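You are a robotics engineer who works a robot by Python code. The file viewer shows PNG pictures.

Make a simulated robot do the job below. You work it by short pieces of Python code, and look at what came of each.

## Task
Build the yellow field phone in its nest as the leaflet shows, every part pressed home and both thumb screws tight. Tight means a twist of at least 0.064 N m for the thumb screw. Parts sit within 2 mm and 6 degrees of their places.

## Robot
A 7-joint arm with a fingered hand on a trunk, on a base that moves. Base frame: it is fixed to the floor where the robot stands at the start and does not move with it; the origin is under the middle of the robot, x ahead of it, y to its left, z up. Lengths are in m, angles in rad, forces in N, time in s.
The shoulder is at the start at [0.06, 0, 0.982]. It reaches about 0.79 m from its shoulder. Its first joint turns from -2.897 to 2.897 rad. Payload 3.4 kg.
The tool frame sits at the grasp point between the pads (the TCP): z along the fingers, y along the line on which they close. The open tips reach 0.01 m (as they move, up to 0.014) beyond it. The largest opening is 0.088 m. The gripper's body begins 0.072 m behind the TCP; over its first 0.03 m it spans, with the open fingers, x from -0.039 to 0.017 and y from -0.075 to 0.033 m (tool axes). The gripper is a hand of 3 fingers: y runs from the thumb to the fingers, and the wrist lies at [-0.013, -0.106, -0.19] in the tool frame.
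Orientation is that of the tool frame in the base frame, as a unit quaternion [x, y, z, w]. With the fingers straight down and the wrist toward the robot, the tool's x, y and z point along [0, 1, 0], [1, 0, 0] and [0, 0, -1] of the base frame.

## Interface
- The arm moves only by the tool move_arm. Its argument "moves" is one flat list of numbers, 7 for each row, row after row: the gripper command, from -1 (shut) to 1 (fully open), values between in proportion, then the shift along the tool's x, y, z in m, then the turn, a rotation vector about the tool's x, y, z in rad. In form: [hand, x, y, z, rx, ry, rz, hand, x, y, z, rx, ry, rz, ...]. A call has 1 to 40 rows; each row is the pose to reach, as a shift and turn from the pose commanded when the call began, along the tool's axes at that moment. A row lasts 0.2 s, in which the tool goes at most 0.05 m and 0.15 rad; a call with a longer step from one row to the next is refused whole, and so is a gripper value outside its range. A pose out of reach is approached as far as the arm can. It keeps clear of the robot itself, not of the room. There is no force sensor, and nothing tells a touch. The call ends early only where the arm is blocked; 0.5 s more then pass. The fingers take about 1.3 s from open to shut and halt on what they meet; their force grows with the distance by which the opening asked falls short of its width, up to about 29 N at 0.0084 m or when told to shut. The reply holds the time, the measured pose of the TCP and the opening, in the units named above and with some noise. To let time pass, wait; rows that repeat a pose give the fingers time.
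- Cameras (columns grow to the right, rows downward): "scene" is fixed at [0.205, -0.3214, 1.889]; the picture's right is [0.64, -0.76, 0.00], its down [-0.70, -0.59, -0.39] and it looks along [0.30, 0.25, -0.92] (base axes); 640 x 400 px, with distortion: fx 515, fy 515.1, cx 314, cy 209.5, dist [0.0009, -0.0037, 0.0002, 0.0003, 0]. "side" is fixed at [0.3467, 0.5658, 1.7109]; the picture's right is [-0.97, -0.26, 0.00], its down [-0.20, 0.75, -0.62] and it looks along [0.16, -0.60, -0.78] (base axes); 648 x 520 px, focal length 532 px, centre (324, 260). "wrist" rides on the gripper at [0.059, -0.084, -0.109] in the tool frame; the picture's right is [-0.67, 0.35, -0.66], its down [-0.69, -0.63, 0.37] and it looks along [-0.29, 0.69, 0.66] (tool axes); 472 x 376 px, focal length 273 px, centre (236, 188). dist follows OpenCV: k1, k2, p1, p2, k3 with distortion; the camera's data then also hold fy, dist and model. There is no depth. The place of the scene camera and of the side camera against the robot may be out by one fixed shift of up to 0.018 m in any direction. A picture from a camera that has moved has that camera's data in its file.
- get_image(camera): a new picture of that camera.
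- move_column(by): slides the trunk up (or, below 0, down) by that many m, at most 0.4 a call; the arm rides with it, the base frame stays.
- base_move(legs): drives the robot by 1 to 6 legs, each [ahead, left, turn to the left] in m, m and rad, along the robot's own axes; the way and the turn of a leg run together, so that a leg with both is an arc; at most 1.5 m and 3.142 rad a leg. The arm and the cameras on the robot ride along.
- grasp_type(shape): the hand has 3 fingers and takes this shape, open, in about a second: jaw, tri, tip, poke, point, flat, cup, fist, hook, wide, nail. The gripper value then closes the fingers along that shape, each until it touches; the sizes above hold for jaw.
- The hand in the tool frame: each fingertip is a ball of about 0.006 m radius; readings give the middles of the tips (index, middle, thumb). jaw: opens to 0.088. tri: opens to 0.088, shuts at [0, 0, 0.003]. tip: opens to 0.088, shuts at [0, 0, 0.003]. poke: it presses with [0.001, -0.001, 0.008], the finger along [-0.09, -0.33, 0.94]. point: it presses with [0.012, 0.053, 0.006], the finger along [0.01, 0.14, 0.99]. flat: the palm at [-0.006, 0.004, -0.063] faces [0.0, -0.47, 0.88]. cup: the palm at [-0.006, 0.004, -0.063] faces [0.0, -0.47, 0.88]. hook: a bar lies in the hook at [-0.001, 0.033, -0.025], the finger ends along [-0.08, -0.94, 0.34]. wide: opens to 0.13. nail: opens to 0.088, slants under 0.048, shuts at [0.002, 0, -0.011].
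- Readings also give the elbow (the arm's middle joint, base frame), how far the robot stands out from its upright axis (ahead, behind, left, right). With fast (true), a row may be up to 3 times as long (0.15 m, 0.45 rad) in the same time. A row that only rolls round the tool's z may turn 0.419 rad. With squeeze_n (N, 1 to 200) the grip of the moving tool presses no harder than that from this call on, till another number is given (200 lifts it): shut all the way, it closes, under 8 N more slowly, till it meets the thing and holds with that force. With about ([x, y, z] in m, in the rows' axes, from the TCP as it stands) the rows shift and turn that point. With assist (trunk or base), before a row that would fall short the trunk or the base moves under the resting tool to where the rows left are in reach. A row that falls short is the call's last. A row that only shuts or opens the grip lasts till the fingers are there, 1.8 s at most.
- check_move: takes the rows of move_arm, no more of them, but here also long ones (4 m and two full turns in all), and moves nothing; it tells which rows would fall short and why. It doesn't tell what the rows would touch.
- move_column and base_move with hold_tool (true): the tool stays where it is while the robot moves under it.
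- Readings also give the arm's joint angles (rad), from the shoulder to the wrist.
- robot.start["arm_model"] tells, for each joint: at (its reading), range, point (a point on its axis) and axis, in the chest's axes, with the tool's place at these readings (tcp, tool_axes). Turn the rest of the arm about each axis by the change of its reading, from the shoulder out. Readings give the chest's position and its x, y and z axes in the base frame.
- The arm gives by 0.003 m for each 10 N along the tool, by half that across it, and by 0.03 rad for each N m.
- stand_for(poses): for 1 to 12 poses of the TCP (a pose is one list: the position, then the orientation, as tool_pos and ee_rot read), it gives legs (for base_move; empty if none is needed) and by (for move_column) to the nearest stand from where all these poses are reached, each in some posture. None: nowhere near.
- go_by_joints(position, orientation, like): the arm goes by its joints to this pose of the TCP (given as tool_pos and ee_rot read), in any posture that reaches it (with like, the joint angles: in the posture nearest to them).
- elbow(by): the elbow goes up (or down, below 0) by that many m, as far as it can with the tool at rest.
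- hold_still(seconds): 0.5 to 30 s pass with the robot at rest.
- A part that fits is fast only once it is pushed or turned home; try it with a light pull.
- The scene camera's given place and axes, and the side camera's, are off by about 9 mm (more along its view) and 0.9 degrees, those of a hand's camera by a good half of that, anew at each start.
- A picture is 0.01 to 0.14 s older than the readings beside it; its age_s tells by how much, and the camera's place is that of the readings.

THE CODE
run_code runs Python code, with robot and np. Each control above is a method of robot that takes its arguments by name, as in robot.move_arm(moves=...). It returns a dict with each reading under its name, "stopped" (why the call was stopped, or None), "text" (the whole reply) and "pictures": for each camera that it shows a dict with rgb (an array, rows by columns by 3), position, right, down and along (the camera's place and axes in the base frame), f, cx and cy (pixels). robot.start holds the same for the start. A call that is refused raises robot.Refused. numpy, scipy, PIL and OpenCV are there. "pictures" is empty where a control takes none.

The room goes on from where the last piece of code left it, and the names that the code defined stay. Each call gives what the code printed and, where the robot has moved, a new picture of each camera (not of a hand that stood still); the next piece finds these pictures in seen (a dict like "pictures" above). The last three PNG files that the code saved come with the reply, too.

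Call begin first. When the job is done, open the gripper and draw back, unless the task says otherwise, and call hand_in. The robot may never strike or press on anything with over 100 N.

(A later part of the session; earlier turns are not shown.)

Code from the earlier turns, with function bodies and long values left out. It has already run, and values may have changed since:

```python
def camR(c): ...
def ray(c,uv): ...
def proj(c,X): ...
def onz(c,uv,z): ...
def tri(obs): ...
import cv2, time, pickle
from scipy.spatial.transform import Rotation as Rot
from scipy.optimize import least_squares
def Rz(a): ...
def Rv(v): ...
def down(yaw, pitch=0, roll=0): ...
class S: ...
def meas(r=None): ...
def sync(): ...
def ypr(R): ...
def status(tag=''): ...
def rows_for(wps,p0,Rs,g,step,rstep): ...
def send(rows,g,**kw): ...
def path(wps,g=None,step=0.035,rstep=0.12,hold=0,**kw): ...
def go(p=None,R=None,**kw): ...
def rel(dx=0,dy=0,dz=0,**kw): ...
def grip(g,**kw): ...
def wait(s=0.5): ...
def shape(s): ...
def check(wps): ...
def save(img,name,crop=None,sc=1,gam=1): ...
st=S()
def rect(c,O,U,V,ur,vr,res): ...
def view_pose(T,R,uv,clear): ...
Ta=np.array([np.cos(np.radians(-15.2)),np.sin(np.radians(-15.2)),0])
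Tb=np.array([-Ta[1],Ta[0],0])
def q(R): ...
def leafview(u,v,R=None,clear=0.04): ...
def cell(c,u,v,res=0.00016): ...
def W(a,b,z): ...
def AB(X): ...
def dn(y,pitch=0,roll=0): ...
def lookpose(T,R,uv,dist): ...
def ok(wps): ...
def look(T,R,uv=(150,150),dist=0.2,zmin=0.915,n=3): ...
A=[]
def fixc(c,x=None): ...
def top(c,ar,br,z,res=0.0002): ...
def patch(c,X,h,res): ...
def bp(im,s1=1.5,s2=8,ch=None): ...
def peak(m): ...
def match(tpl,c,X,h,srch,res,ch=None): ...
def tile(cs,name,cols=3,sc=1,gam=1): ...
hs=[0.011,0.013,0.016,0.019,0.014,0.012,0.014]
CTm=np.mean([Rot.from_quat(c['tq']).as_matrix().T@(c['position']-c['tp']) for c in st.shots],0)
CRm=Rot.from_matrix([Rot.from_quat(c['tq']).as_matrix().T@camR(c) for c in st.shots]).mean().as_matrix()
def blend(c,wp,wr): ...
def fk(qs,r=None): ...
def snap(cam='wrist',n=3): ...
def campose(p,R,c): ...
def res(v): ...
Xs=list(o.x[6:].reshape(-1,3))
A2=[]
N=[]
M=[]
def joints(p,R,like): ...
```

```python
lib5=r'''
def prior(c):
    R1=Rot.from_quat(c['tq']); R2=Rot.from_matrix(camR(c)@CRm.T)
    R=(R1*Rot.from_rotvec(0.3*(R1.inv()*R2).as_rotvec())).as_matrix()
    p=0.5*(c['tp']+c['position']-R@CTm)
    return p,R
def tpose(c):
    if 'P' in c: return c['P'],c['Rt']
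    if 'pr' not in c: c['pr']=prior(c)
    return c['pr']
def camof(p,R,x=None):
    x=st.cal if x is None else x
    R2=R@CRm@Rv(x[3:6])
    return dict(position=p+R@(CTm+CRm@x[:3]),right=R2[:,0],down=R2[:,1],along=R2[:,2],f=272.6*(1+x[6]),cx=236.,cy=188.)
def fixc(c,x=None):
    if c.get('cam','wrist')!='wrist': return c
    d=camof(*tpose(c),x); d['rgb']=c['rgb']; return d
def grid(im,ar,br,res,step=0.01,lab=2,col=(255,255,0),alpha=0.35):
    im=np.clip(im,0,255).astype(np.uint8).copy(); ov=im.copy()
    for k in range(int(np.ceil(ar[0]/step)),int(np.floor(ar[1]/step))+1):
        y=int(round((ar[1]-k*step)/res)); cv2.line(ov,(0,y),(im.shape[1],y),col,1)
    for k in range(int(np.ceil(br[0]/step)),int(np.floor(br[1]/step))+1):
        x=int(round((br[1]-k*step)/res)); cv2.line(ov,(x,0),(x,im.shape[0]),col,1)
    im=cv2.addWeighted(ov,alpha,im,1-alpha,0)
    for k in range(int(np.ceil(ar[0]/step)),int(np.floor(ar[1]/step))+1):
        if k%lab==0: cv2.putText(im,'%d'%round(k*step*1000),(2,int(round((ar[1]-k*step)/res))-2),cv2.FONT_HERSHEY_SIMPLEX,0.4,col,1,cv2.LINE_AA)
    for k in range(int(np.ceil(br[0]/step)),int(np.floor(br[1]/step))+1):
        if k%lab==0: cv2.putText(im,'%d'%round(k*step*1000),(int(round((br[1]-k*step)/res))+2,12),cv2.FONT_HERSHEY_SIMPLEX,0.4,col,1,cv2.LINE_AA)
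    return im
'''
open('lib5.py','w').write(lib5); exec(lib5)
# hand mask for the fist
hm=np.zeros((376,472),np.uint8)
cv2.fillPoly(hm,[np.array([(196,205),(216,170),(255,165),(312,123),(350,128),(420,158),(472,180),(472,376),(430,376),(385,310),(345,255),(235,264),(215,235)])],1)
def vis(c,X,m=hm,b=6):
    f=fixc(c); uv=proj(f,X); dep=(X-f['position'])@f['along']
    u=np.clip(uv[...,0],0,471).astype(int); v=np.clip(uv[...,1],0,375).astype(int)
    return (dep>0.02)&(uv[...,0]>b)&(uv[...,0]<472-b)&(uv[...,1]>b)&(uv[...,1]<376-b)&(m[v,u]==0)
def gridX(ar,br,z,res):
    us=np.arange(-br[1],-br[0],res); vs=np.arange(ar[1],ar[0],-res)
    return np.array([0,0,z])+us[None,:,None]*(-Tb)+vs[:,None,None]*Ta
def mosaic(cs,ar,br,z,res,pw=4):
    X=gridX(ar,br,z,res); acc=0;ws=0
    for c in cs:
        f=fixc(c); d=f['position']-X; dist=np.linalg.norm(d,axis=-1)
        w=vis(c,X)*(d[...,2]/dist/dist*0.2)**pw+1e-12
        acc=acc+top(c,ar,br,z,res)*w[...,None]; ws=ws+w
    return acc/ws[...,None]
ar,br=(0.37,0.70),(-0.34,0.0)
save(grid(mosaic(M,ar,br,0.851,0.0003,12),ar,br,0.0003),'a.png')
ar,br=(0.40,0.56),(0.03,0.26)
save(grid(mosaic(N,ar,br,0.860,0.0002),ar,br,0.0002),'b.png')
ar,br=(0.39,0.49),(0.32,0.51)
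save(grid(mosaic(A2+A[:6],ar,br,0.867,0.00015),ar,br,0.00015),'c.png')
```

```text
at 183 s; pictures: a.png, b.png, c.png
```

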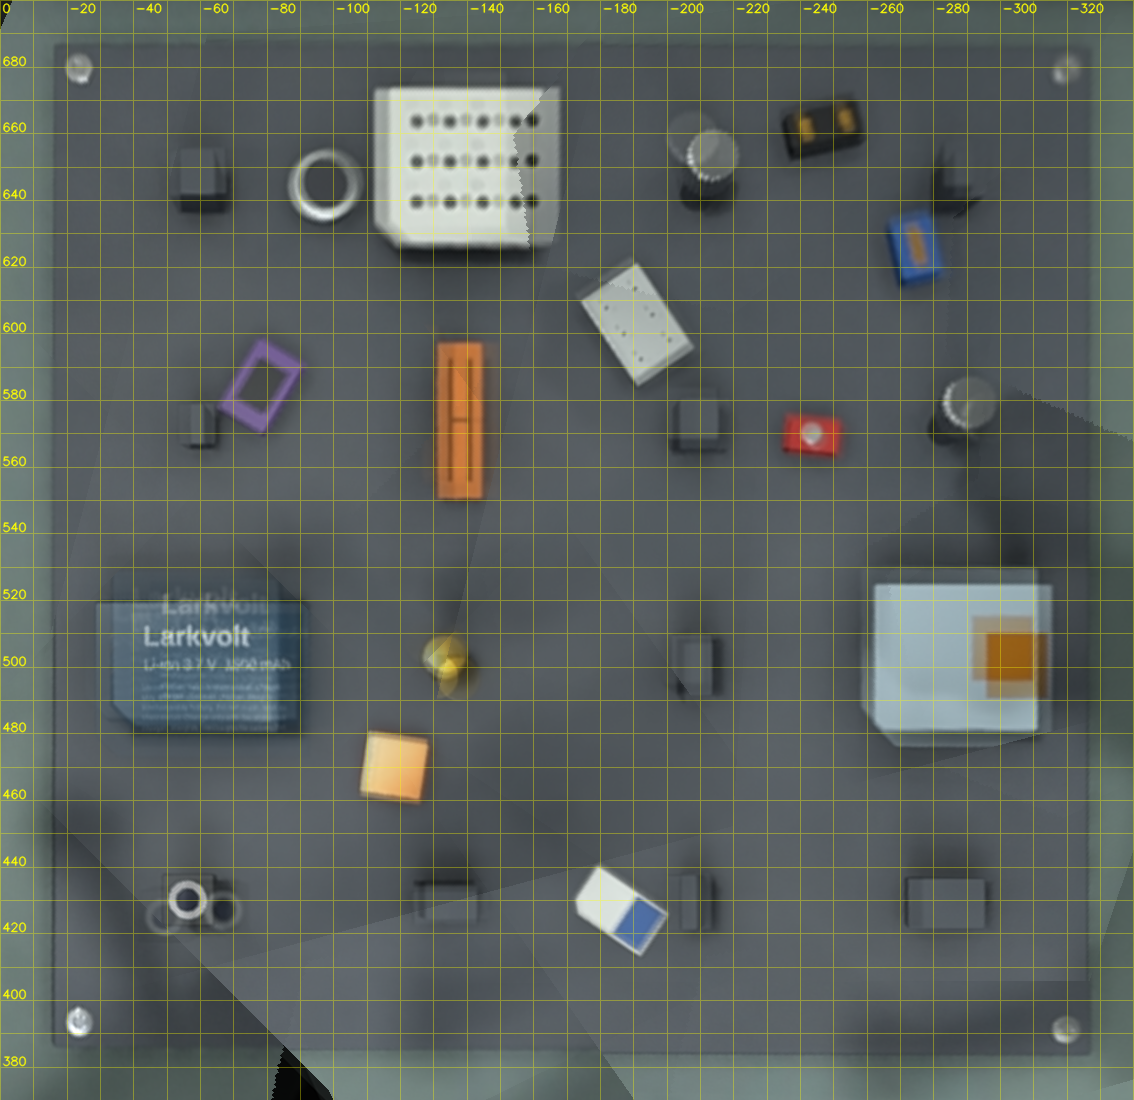

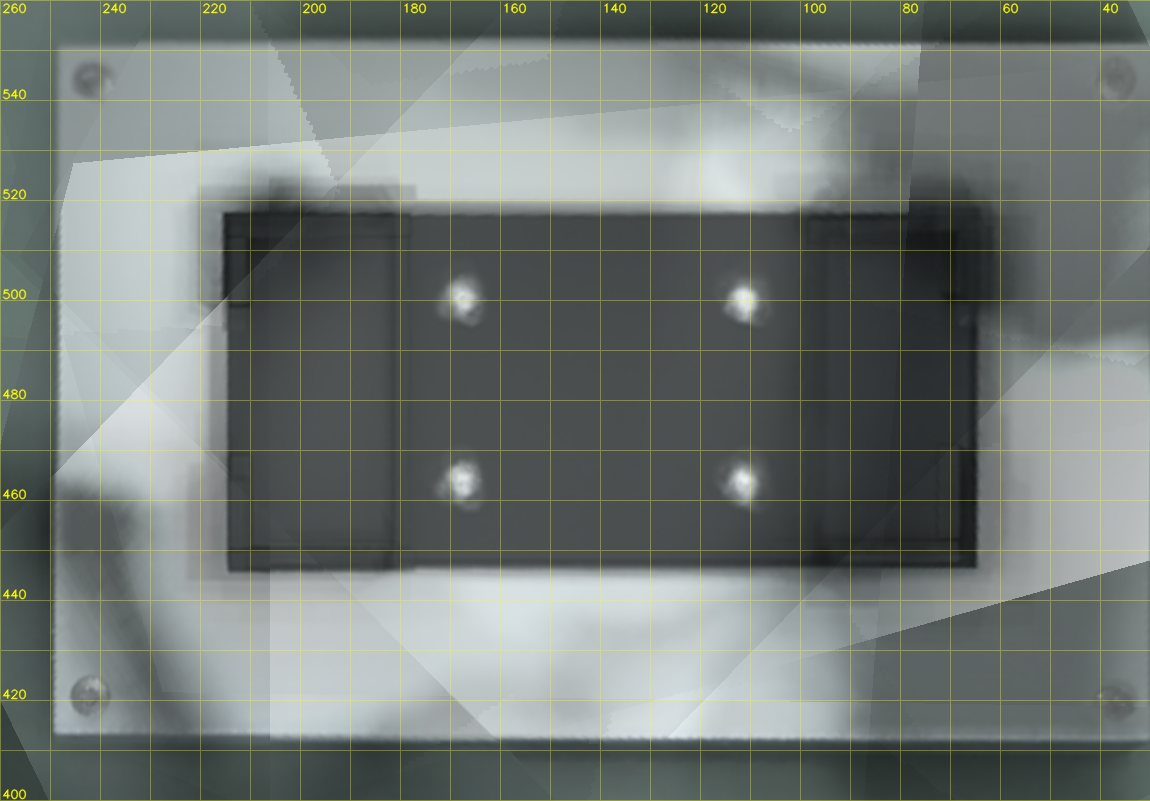

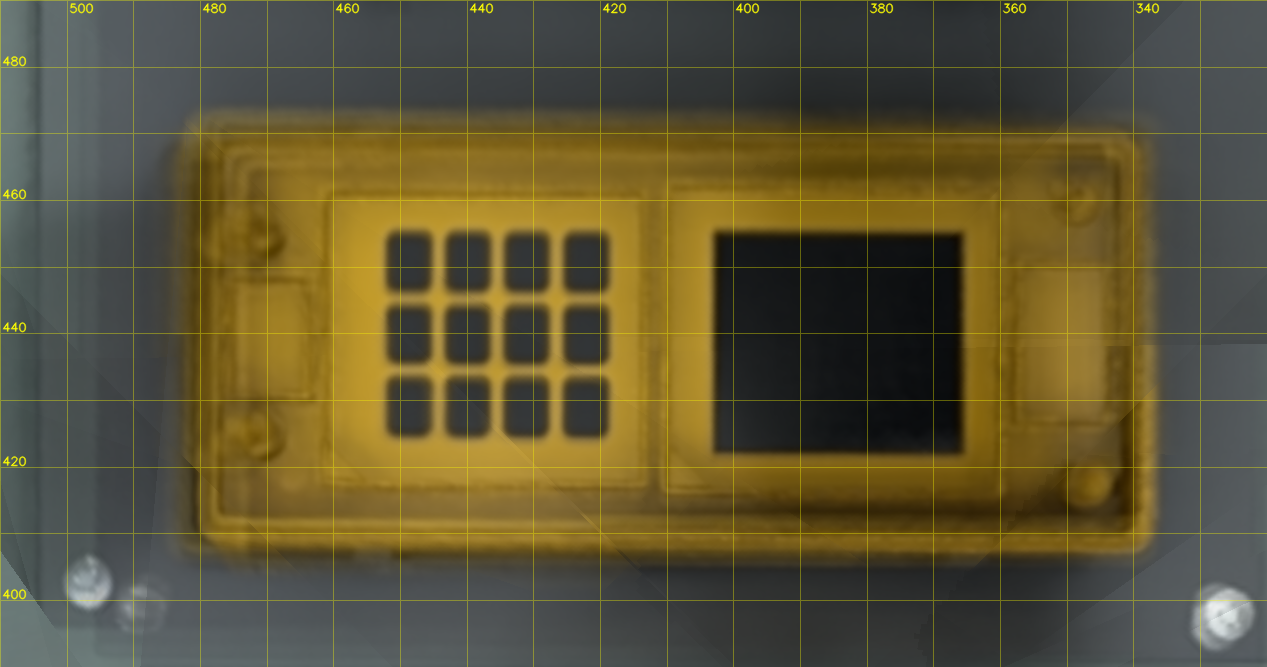

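```python
LM={}
def addlm(n,a,b,z,h,ch=None): LM[n]=dict(X=W(a/1e3,b/1e3,z/1e3),h=h/1e3,ch=ch)
for j,X in enumerate(Xs): LM['pcb%d'%j]=dict(X=X.copy(),h=hs[j],ch=0)
for n,a,b,z,h,ch in [('purple',584.5,-78.5,852,10,None),('speaker',644.5,-97.5,853,11,None),('keypad',651,-140,862,17,None),('shield',603,-191,852,17,None),('black',661.5,-246.5,853,9,0),
  ('blue',625.5,-274.5,853,7,0),('red',569.5,-243.5,853,6,1),('antenna',574,-138,862,5.5,0),('battery',505,-58,867,17,0),('display',504,-301,863,11,2),('copper',470,-118.5,852,12,0),('sim',427,-186,851,14,0),
  ('camera',430,-56,870,6.5,None),('gold',502,-134,864,8,0),('ms0',679.5,-23.5,851,5.5,None),('ms1',679,-320,851,5.5,None),('ms2',393.5,-23.5,851,5.5,None),('ms3',391,-320,851,5.5,None),
  ('ns0',500,167.5,865,6,None),('ns1',463.5,167.5,865,6,None),('ns2',499.5,111.5,865,6,None),('ns3',463.5,111.5,865,6,None),
  ('k0',445.5,444.5,867,9,0),('k1',434.5,444.5,867,9,0),('k2',445.5,426.5,867,9,0),('k3',434.5,426.5,867,9,0),('w0',455,403,867,4,0),('w1',422,403,867,4,0),('w2',455,365.5,867,4,0),('w3',422,365.5,867,4,0),
  ('bs0',398,327,851,5.5,None),('bs1',399,490,851,5.5,None)]: addlm(n,a,b,z,h,ch)
ALL=A+A2+N+M
hmd=cv2.dilate(hm,np.ones((9,9),np.uint8))
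def good_views(X,h,cs,maxd=0.33,minc=0.5):
    out=[]
    for c in cs:
        f=fixc(c); d=f['position']-X; dist=np.linalg.norm(d)
        if dist<maxd and d[2]/dist>minc and vis(c,X+np.array([[h,h,0],[h,-h,0],[-h,h,0],[-h,-h,0],[0,0,0]])*0.8,hm,2).all(): out.append((d[2]/dist**2,c))
    return [c for w,c in sorted(out,key=lambda t:-t[0])]
def nrm(x): x=x-x.mean(); return x/(np.linalg.norm(x)+1e-9)
for n in ['keypad','antenna','battery','display','camera','gold','ns0','ns1','ns2','ns3']:
    l=LM[n]; cs=good_views(l['X'],l['h'],ALL); best=[]
    for z in np.arange(0.852,0.88,0.001):
        X=l['X'].copy(); X[2]=z
        ps=[nrm(bp(patch(c,X,l['h']+0.003,0.0003),2,8,l['ch'])) for c in cs]
        best.append((np.linalg.norm(np.mean(ps,0)),z))
    sc_,z=max(best); l['X'][2]=z; print(n,len(cs),round(sc_,2),round(z,4))
tile([np.mean([patch(c,l['X'],0.02,0.0002) for c in good_views(l['X'],l['h'],ALL)[:6]] or [np.zeros((201,201,3))],0) for n,l in LM.items()],'a.png',cols=7)
```

```text
keypad 4 0.82 0.869
antenna 5 0.85 0.871
battery 6 0.8 0.872
display 4 0.96 0.869
camera 4 0.7 0.874
gold 6 0.83 0.87
ns0 11 0.86 0.864
ns1 11 0.86 0.864
ns2 9 0.88 0.864
ns3 9 0.87 0.864
at 183 s; pictures: a.png
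```

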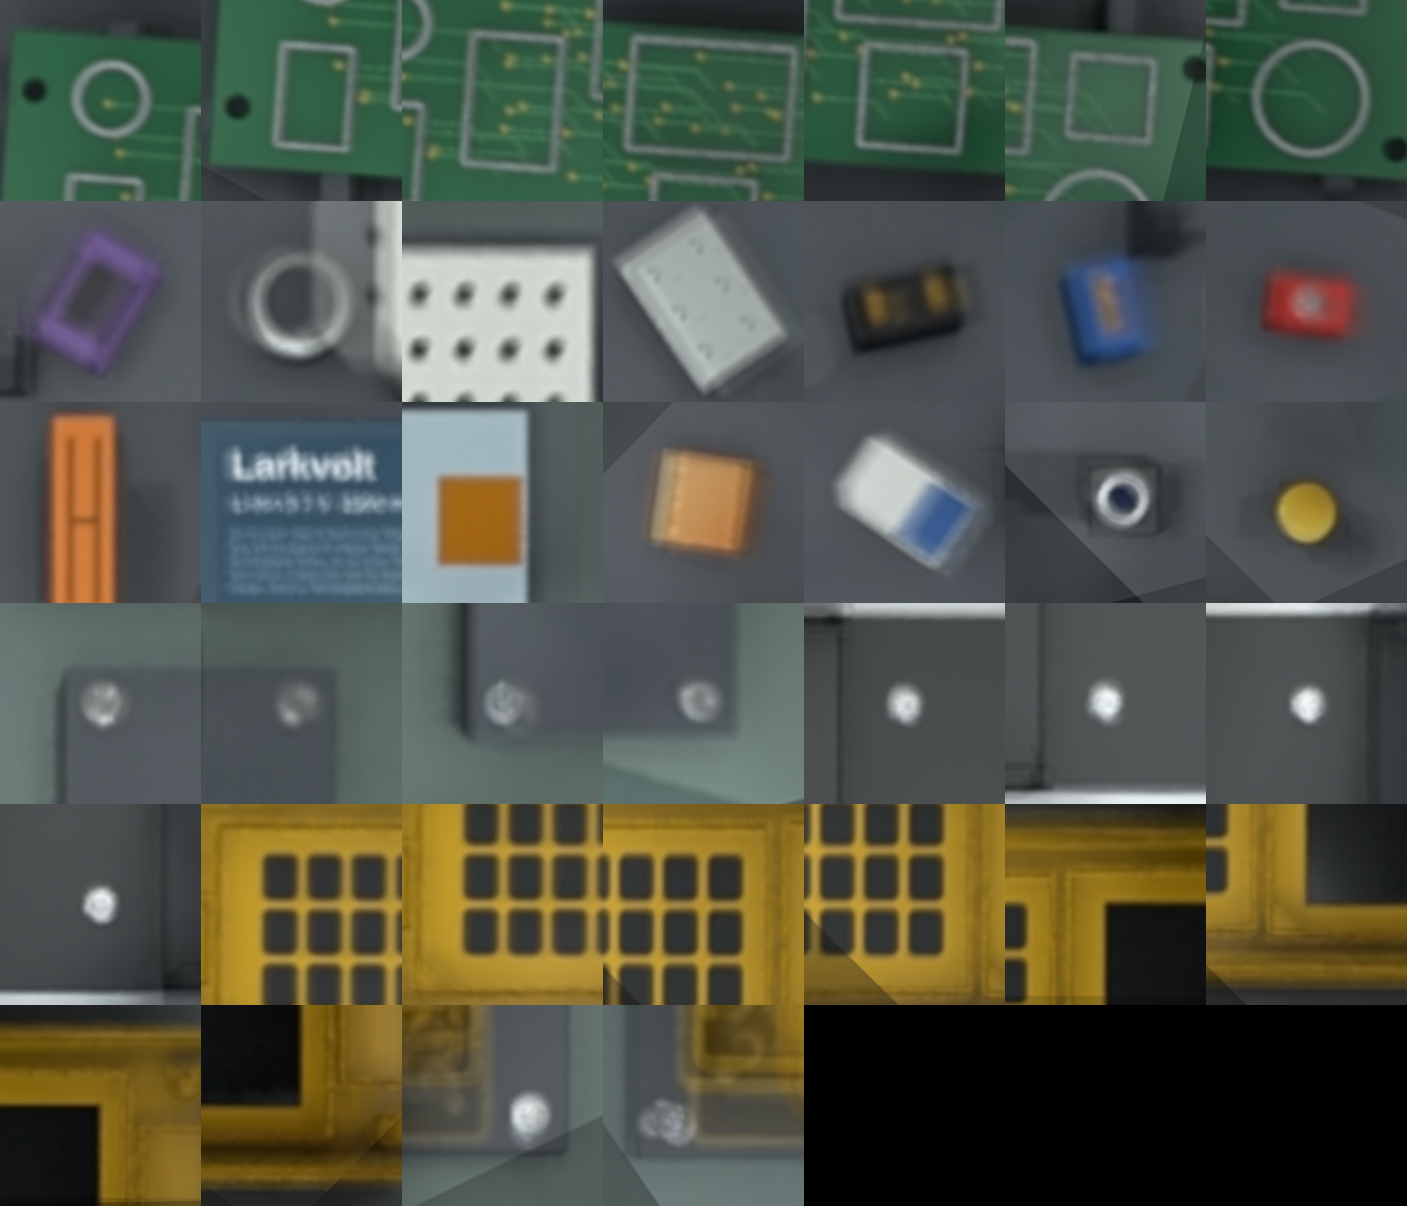

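```python
def shiftlm(n,dx,dy,z=None):
    LM[n]['X']+= -Tb*dx*0.0002 - Ta*dy*0.0002
    if z: LM[n]['X'][2]=z
shiftlm('keypad',-15,48); shiftlm('antenna',-16,18); shiftlm('display',-23,19); shiftlm('camera',17,-5); shiftlm('gold',3,9); shiftlm('battery',10,5); shiftlm('bs0',28,9,0.854)
del LM['bs1']
for n in ['purple','speaker','shield','black','blue','red','copper']: LM[n]['X'][2]=0.856
for n in ['sim','ms0','ms1','ms2','ms3']: LM[n]['X'][2]=0.854
from scipy.sparse import lil_matrix
def bundle(cs,LM,iters=3,srch=0.004,freecal=True,freef=True,verbose=True):
    names=list(LM)
    for it in range(iters):
        ob=[]
        for j,n in enumerate(names):
            l=LM[n]; g=good_views(l['X'],l['h'],cs)
            if len(g)<2: continue
            ps=[nrm(bp(patch(c,l['X'],l['h'],0.0002),ch=l['ch'])) for c in (g[:1] if it==0 else g[:8])]
            tpl=np.mean(ps,0).astype(np.float32); l['tpl']=tpl
            for c in g:
                mx,uv,X2=match(tpl,c,l['X'],l['h'],srch if it==0 else 0.002,0.0002,ch=l['ch'])
                if mx>0.65: ob.append(([k for k,x in enumerate(cs) if x is c][0],j,uv,1/(0.5 if n[:2] in('ms','ns','bs','go') else 0.25)))
        nc,nl=len(cs),len(names); pri=[prior(c) for c in cs]
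        I=np.array([o[0] for o in ob]);Jx=np.array([o[1] for o in ob]);UV=np.array([o[2] for o in ob]);Wt=np.array([o[3] for o in ob])
        P0=np.array([p for p,R in pri]);Rp=np.array([R for p,R in pri]); X0=np.array([LM[n]['X'] for n in names]); cal0=st.cal.copy()
        def unpack(v):
            x=v[:7]; dp=v[7:7+6*nc].reshape(nc,6); X=v[7+6*nc:].reshape(nl,3)
            return x,P0+dp[:,:3],Rp@Rot.from_rotvec(dp[:,3:]).as_matrix(),X,dp
        def res(v):
            x,Pp,Rr,X,dp=unpack(v)
            Cp=Pp+Rr@(CTm+CRm@x[:3]); Cr=Rr@(CRm@Rv(x[3:6]))
            pc=np.einsum('ni,nij->nj',X[Jx]-Cp[I],Cr[I]); uv=pc[:,:2]/pc[:,2:]*272.6*(1+x[6])+[236,188]
            e=(uv-UV)*Wt[:,None]; e=e/np.sqrt(np.sqrt(1+(e**2).sum(1,keepdims=True)/4))
            pc_=(x-cal0)/(np.r_[[0.01]*6,0.01 if freef else 1e-7] if freecal else 1e-7)
            return np.r_[e.ravel(),(dp/np.array([0.00055]*3+[0.0006]*3)).ravel(),((X-X0)/0.05).ravel(),pc_]
        v0=np.r_[st.cal,np.zeros(6*nc),X0.ravel()]
        o=least_squares(res,v0,x_scale=0.001,max_nfev=15,diff_step=None)
        x,Pp,Rr,X,dp=unpack(o.x); st.cal=x.copy()
        for k,c in enumerate(cs): c['P'],c['Rt']=Pp[k],Rr[k]
        for j,n in enumerate(names): LM[n]['X']=X[j].copy()
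        e=o.fun[:2*len(ob)].reshape(-1,2)/Wt[:,None]
        print(len(ob),'rms px',np.sqrt(np.mean(e**2)).round(3),'dp',(dp.std(0)*1000).round(2),'cal',(x*1000).round(2))
    sd_=np.sqrt(np.diag(np.linalg.inv(o.jac.T@o.jac))); print('sd cal',(sd_[:7]*1000).round(2))
    if verbose:
        for j,n in enumerate(names): print(n,(AB(X[j])*1000).round(1),(Jx==j).sum(),np.sqrt(np.mean(e[Jx==j]**2)).round(2) if (Jx==j).any() else '',(sd_[7+6*nc+3*j+2]*1000).round(2))
    return dp
t0=time.time(); dp=bundle(ALL,LM); print(time.time()-t0)
k=0
for nm,g in [('A',A),('A2',A2),('N',N),('M',M)]:
    print(nm,(AB(dp[k:k+len(g),:3].mean(0))*1000).round(2)); k+=len(g)
```

```text
282 rms px 0.108 dp [0.47 0.37 0.28 0.06 0.08 0.14] cal [ 3.16  0.64 -0.28 -1.02  7.44  1.51 -0.15]
300 rms px 0.08 dp [0.46 0.37 0.29 0.05 0.09 0.15] cal [ 3.09  0.6  -0.24 -1.18  7.71  1.78  0.02]
300 rms px 0.079 dp [0.46 0.37 0.29 0.05 0.09 0.15] cal [ 3.08  0.59 -0.25 -1.22  7.74  1.81  0.09]
sd cal [0.42 0.25 0.7  0.89 0.91 0.73 1.66]
pcb0 [545.3 457.2 869.6] 13 0.05 0.7
pcb1 [519.1 460.5 869.5] 13 0.04 0.7
pcb2 [530.6 433.8 869.3] 16 0.05 0.7
pcb3 [539.8 400.1 869.3] 14 0.05 0.7
pcb4 [514.1 402.  869.5] 16 0.05 0.69
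pcb5 [538.2 367.9 869.7] 12 0.12 0.7
pcb6 [513.  370.4 869.7] 15 0.05 0.69
purple [584.1 -77.9 858.1] 4 0.08 0.89
speaker [643.3 -97.3 859.1] 4 0.04 0.92
keypad [ 640.7 -136.2  870. ] 3 0.06 0.89
shield [ 602.7 -191.2  857.6] 5 0.07 0.89
black [ 660.6 -246.2  858.1] 4 0.08 0.94
blue [ 622.6 -274.8  858.4] 4 0.1 0.98
red [ 568.  -243.7  858.2] 6 0.15 0.89
antenna [ 570.6 -134.3  872. ] 4 0.05 0.85
battery [504.6 -59.4 872. ] 6 0.05 0.79
display [ 499.7 -296.3  870.5] 4 0.05 0.92
copper [ 469.3 -119.5  857.7] 6 0.12 0.84
sim [ 427.9 -185.5  855.1] 6 0.09 0.84
camera [431.2 -59.5 875.4] 4 0.06 0.8
gold [ 500.9 -134.9  870.6] 6 0.1 0.86
ms0 [680.7 -23.9 854. ] 2 0.09 1.09
ms1 [ 679.5 -321.   854.9] 4 0.15 1.25
ms2 [392.9 -23.3 854.2] 3 0.18 1.0
ms3 [ 391.7 -319.4  853.5] 3 0.07 1.49
ns0 [501.3 167.9 865.3] 11 0.12 0.75
ns1 [463.8 167.3 865.3] 9 0.12 0.78
ns2 [499.9 111.7 865.3] 9 0.11 0.78
ns3 [464.3 111.2 865.3] 9 0.11 0.77
k0 [444.8 444.6 868.8] 9 0.03 0.7
k1 [433.9 444.7 868.8] 8 0.04 0.71
k2 [445.  426.5 868.7] 12 0.03 0.7
k3 [434.1 426.5 868.8] 10 0.04 0.7
w0 [454.4 403.4 868.6] 14 0.07 0.69
w1 [421.6 403.3 868.6] 8 0.07 0.71
w2 [454.9 365.2 868.7] 12 0.08 0.7
w3 [421.6 366.2 868.6] 8 0.06 0.72
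bs0 [396.3 322.5 854.9] 4 0.08 0.95
15.995376348495483
A [ 0.05 -0.09 -0.02]
A2 [-0.21  0.19  0.03]
N [0.04 0.01 0.04]
M [ 0.    0.01 -0.04]
at 183 s; pictures: none, as the robot has not moved
```

```python
hm=hm
SH=A2+A[:6]
ar,br=(0.40,0.48),(0.33,0.49)
tile([grid(mosaic(SH,ar,br,z,0.00012,2),ar,br,0.00012,alpha=0.15) for z in (0.8687,0.8755)],'a.png',cols=1)
save(A2[4],'b.png',(0,90,250,220),5.5,gam=0.8)
save(A[0],'c.png',(0,100,200,360),5,gam=0.8)
```

```text
at 183 s; pictures: a.png, b.png, c.png
```

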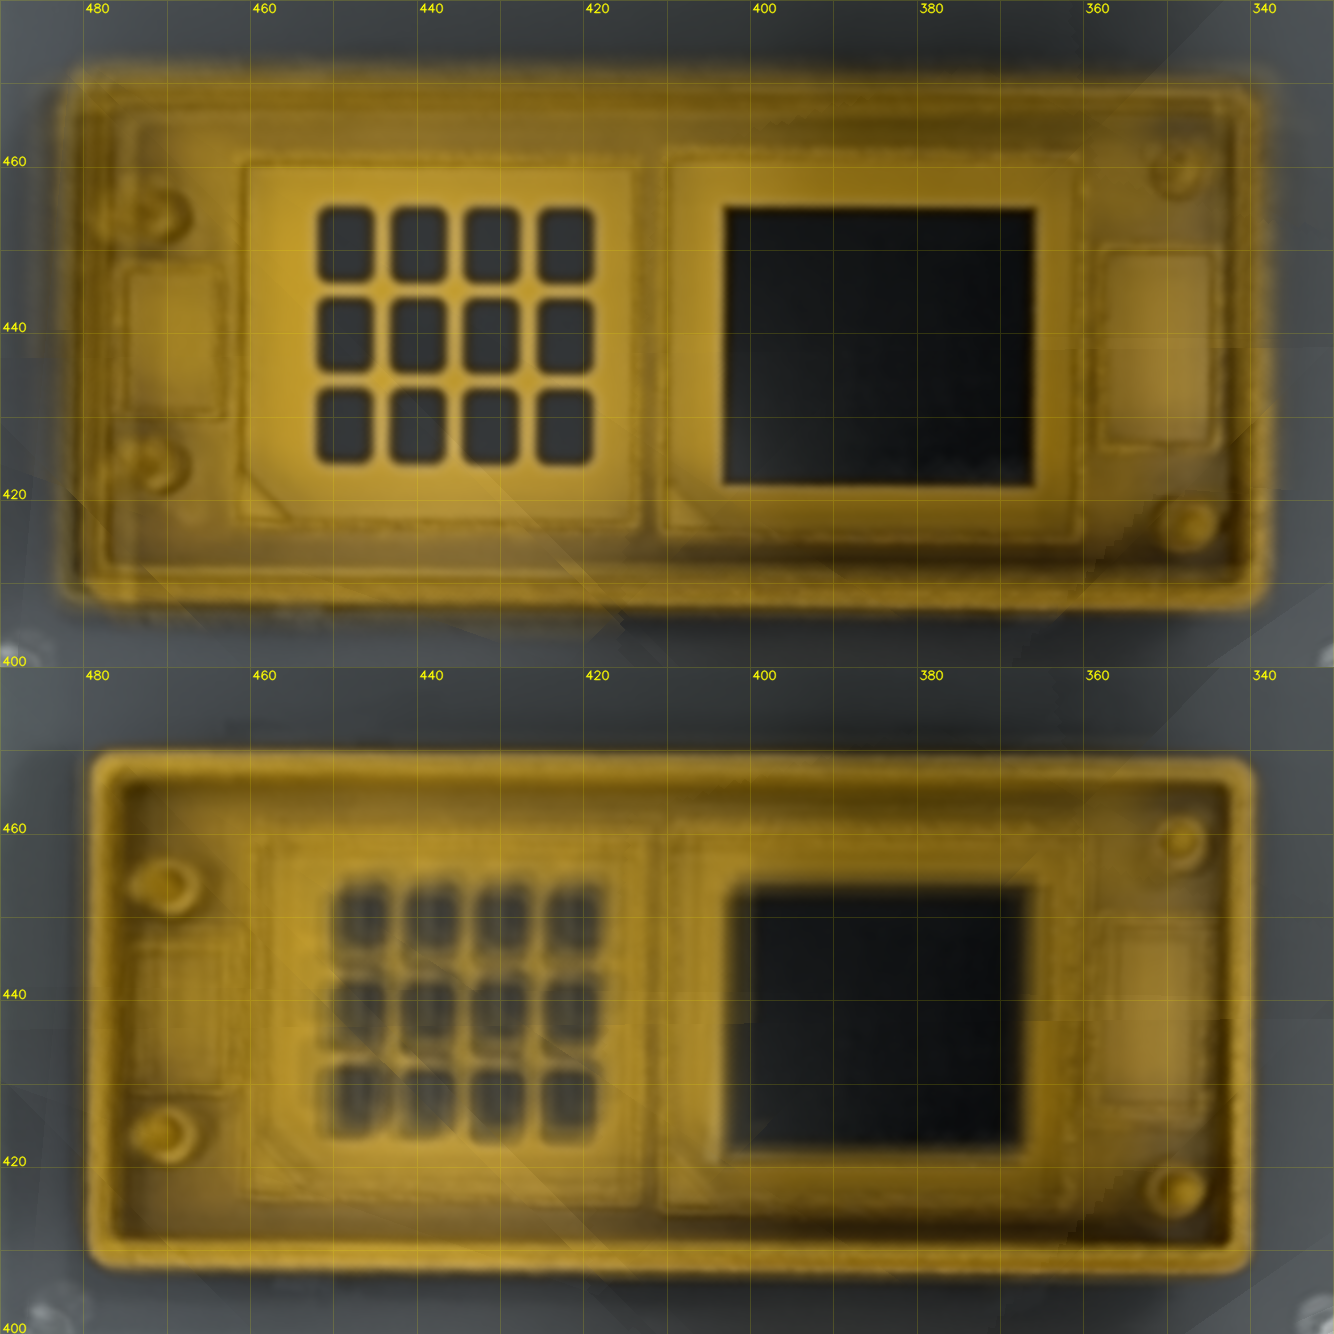

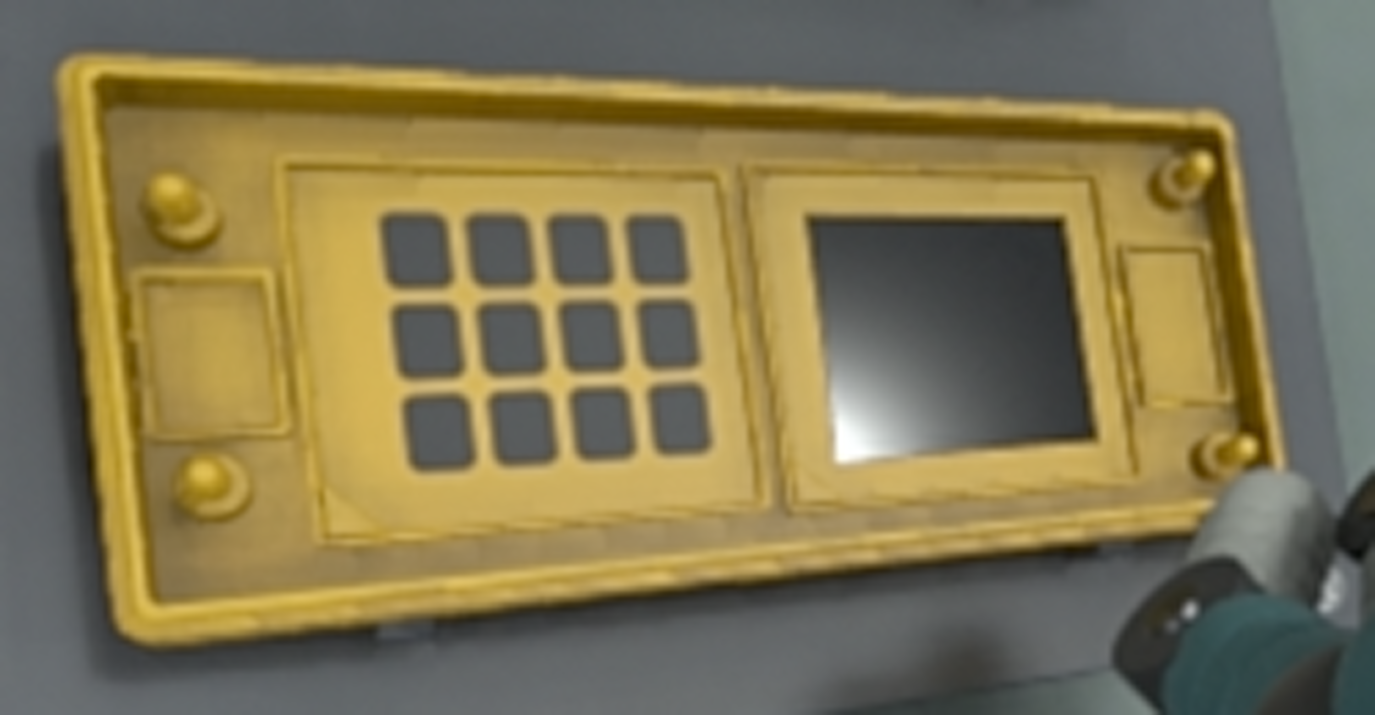

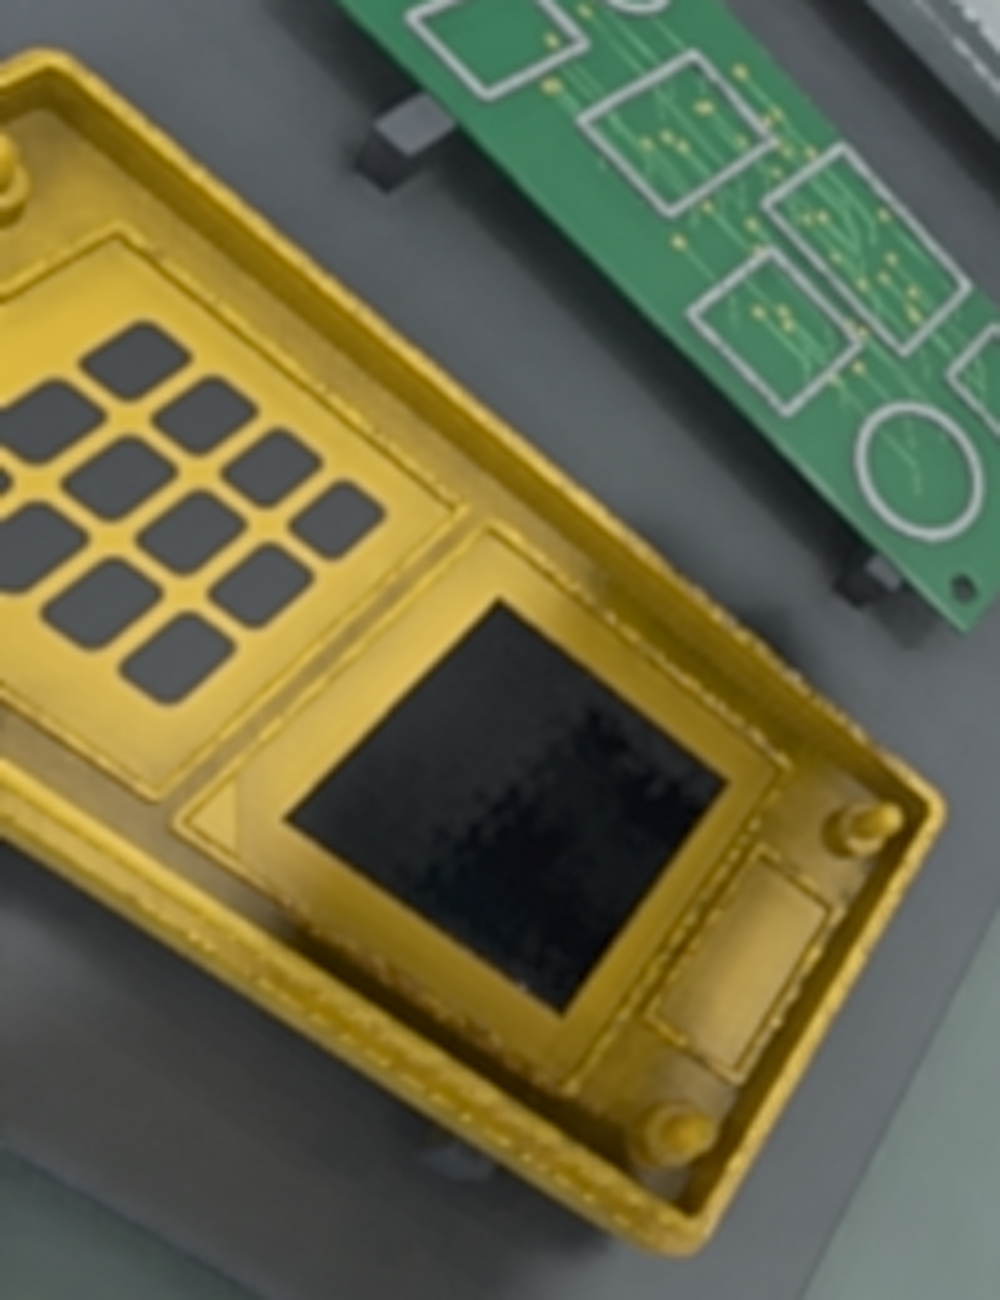

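```python
lib6=r'''
from scipy.ndimage import map_coordinates
def chan(c,w):
    if callable(w): return w(c['rgb'].astype(np.float32))
    return c['rgb'].astype(np.float32)@np.array(w,np.float32)
def rectpoly(La,Lb): return np.array([[La/2,Lb/2],[-La/2,Lb/2],[-La/2,-Lb/2],[La/2,-Lb/2]])
def place2(poly,a,b,yaw,z):
    cs_,sn=np.cos(np.radians(yaw)),np.sin(np.radians(yaw)); q=poly@np.array([[cs_,sn],[-sn,cs_]])+[a,b]
    return (q[:,:1]*Ta+q[:,1:]*Tb+np.array([0,0,1.])*z)/1000
def polyseg(V,trim=0.1,pol=1):
    # V ccw; pol=+1: inside brighter
    out=[]
    for i in range(len(V)):
        p,q=V[i],V[(i+1)%len(V)]; out.append((p+(q-p)*trim,q-(q-p)*trim,pol))
    return out
def prism(Vt,Vb,cam,trim=0.12,pol=1,toponly=False):
    out=[]
    for (p,q,_),(p2,q2,_) in zip(polyseg(Vt,trim),polyseg(Vb,trim)):
        n=np.cross(q-p,[0,0,1.])
        if n@(cam-p)>0: out.append((p2,q2,0 if toponly else pol))
        else: out.append((p,q,pol))
    return out
def edgefit(model,x0,cs,w,free=None,iters=4,srch=(3,2,1.5,1.5),mask=None,ming=4,sp=2.0,prior_sd=None,verbose=True,draw=None,skip=None,cams=None):
    # model(x,campos)-> segments (p,q,pol), inside on the left of p->q seen from above
    x=np.array(x0,float); free=list(range(len(x))) if free is None else free
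    fs=cams or [fixc(c) for c in cs]; ims=[cv2.GaussianBlur(chan(c,w),(0,0),0.6) for c in cs]; xin=x.copy()
    for it in range(iters):
        S_=srch[min(it,len(srch)-1)]; ts=np.arange(-S_-0.5,S_+0.51,0.125); ob=[]
        for i,f in enumerate(fs):
            m=(cs[i].get('mask',hmd) if mask is None else mask)
            for k,(p,q,pol) in enumerate(model(x,f['position'])):
                if pol==0 or (p-f['position'])@f['along']<0.03: continue
                u,v=proj(f,p),proj(f,q); Ln_=np.linalg.norm(v-u)
                if Ln_<0.5 or Ln_>900: continue
                n=max(1,int(Ln_/sp)); tt=(np.arange(n)+0.5)/n; X=p+(q-p)*tt[:,None]; uv=proj(f,X)
                d=(v-u)/Ln_; nn=np.array([d[1],-d[0]])
                okk=(uv[:,0]>5)&(uv[:,0]<467)&(uv[:,1]>5)&(uv[:,1]<371)
                okk&=m[np.clip(uv[:,1],0,375).astype(int),np.clip(uv[:,0],0,471).astype(int)]==0
                if skip is not None: okk&=~skip(X,i)
                for t,pt in zip(tt[okk],uv[okk]):
                    pr=0
                    for o_ in (-0.7,0,0.7):
                        s_=pt+o_*d+ts[:,None]*nn; pr=pr+map_coordinates(ims[i],[s_[:,1]-0.5,s_[:,0]-0.5],order=1)/3
                    g=(pr[8:]-pr[:-8]); g=np.abs(g) if abs(pol)==2 else g*pol
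                    j=g.argmax()
                    if g[j]<ming or j==0 or j==len(g)-1: continue
                    lo=max(j-6,0);hi=min(j+7,len(g)); ww=np.clip(g[lo:hi]-0.7*g[j],0,None)
                    ob.append((i,k,t,pt+nn*(ww@ts[4:-4][lo:hi])/ww.sum(),nn))
        if len(ob)<4: print('edgefit: too few'); return x,None
        I=np.array([o[0] for o in ob]);K=np.array([o[1] for o in ob]);T_=np.array([o[2] for o in ob]);U=np.array([o[3] for o in ob]);Nn=np.array([o[4] for o in ob])
        def res(v):
            y=x.copy(); y[free]=v; e=np.zeros(len(ob))
            for i in set(I):
                sg=model(y,fs[i]['position']); Pp=np.array([s[0] for s in sg]);Q=np.array([s[1] for s in sg]); m=I==i
                X=Pp[K[m]]+(Q-Pp)[K[m]]*T_[m,None]; e[m]=((proj(fs[i],X)-U[m])*Nn[m]).sum(1)
            sdv=np.array(prior_sd)[free] if prior_sd is not None else 20
            return np.r_[e,0.5*(v-xin[free])/sdv]
        o=least_squares(res,x[free],loss='cauchy',f_scale=0.35,diff_step=None); x[free]=o.x
    e=o.fun[:len(ob)]
    if verbose: print(np.round(x,2),'n',len(ob),'mad',np.median(np.abs(e)).round(2),'inl',(np.abs(e)<0.6).mean().round(2))
    if draw: overlay(lambda cam:model(x,cam),cs,draw,cams=fs)
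    return x,o
def overlay(segs,cs,name,size=450,cols=3,cams=None,pad=12,gam=0.8):
    ims=[]
    for i,c in enumerate(cs[:9]):
        f=cams[i] if cams else fixc(c); sg=segs(f['position']) if callable(segs) else segs
        uv=proj(f,np.array([[s[0],s[1]] for s in sg])); lo=np.clip(uv.reshape(-1,2).min(0)-pad,0,[460,364]).astype(int); hi=np.clip(uv.reshape(-1,2).max(0)+pad,lo+10,[472,376]).astype(int)
        k=size/max(hi-lo); im=cv2.resize(c['rgb'][lo[1]:hi[1],lo[0]:hi[0]].astype(np.float32),None,fx=k,fy=k,interpolation=cv2.INTER_CUBIC)
        im=np.ascontiguousarray((255*(np.clip(im,0,255)/255)**gam).astype(np.uint8))
        for s,(u,v) in zip(sg,uv):
            col=s[3] if len(s)>3 else (255,0,255)
            cv2.line(im,tuple((((u-lo)*k-0.5)*16).astype(int).tolist()),tuple((((v-lo)*k-0.5)*16).astype(int).tolist()),col,1,cv2.LINE_AA,4)
        ims.append(im)
    tile(ims,name,cols=min(cols,len(ims)))
def box(x,cam,pol=1): # a,b,yaw,La,Lb,ztop,zbot
    P_=rectpoly(x[3],x[4]); return prism(place2(P_,*x[:3],x[5]),place2(P_,*x[:3],x[6]),cam,pol=pol)
YEL=(1,0,-1); GRAY=(1/3,1/3,1/3)
'''
open('lib6.py','w').write(lib6); exec(lib6)
SHv=[A[0],A[1],A[2],A[3],A[5],A2[1],A2[2],A2[3],A2[4]]
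shell,o=edgefit(box,[438.6,409.5,-0.3,62,140,877,866],SHv,YEL,draw='a.png')
def nestm(x,cam): # a,b,yaw,La,Lb,ztop(wall),zbot,zmid,blocklen
    out=[]
    for s in (1,-1):
        P_=rectpoly(x[3],x[8])+[0,s*(x[4]-x[8])/2]
        sg=prism(place2(P_,*x[:3],x[5]),place2(P_,*x[:3],x[6]),cam,pol=-1)
        for k,(p,q,pol) in enumerate(sg):
            if k==(2 if s==1 else 0): continue
            if k in (0,2): out+= [(p-(q-p)*0.1,p+(q-p)*0.12,pol),(q-(q-p)*0.12,q+(q-p)*0.1,pol)]
            else: out.append((p,q,pol))
    P_=rectpoly(x[3],x[4]-2*x[8]); sg=prism(place2(P_,*x[:3],x[7]),place2(P_,*x[:3],x[6]),cam,pol=-1)
    return out+[sg[1],sg[3]]
nest,o=edgefit(nestm,[482,139.7,0.3,72,150,872,861,864.5,34],N,GRAY,free=range(8),srch=(4,3,2,1.5),draw='b.png',ming=10)
save(N[2],'c.png',(40,10,200,290),4.5,gam=0.55)
```

```text
[438.58 409.5   -0.37  61.72 139.6  875.84 867.14] n 1576 mad 0.14 inl 0.94
[482.02 139.09  -0.32  71.56 149.46 874.92 861.36 864.74  34.  ] n 1499 mad 0.12 inl 0.98
at 183 s; pictures: a.png, b.png, c.png
```

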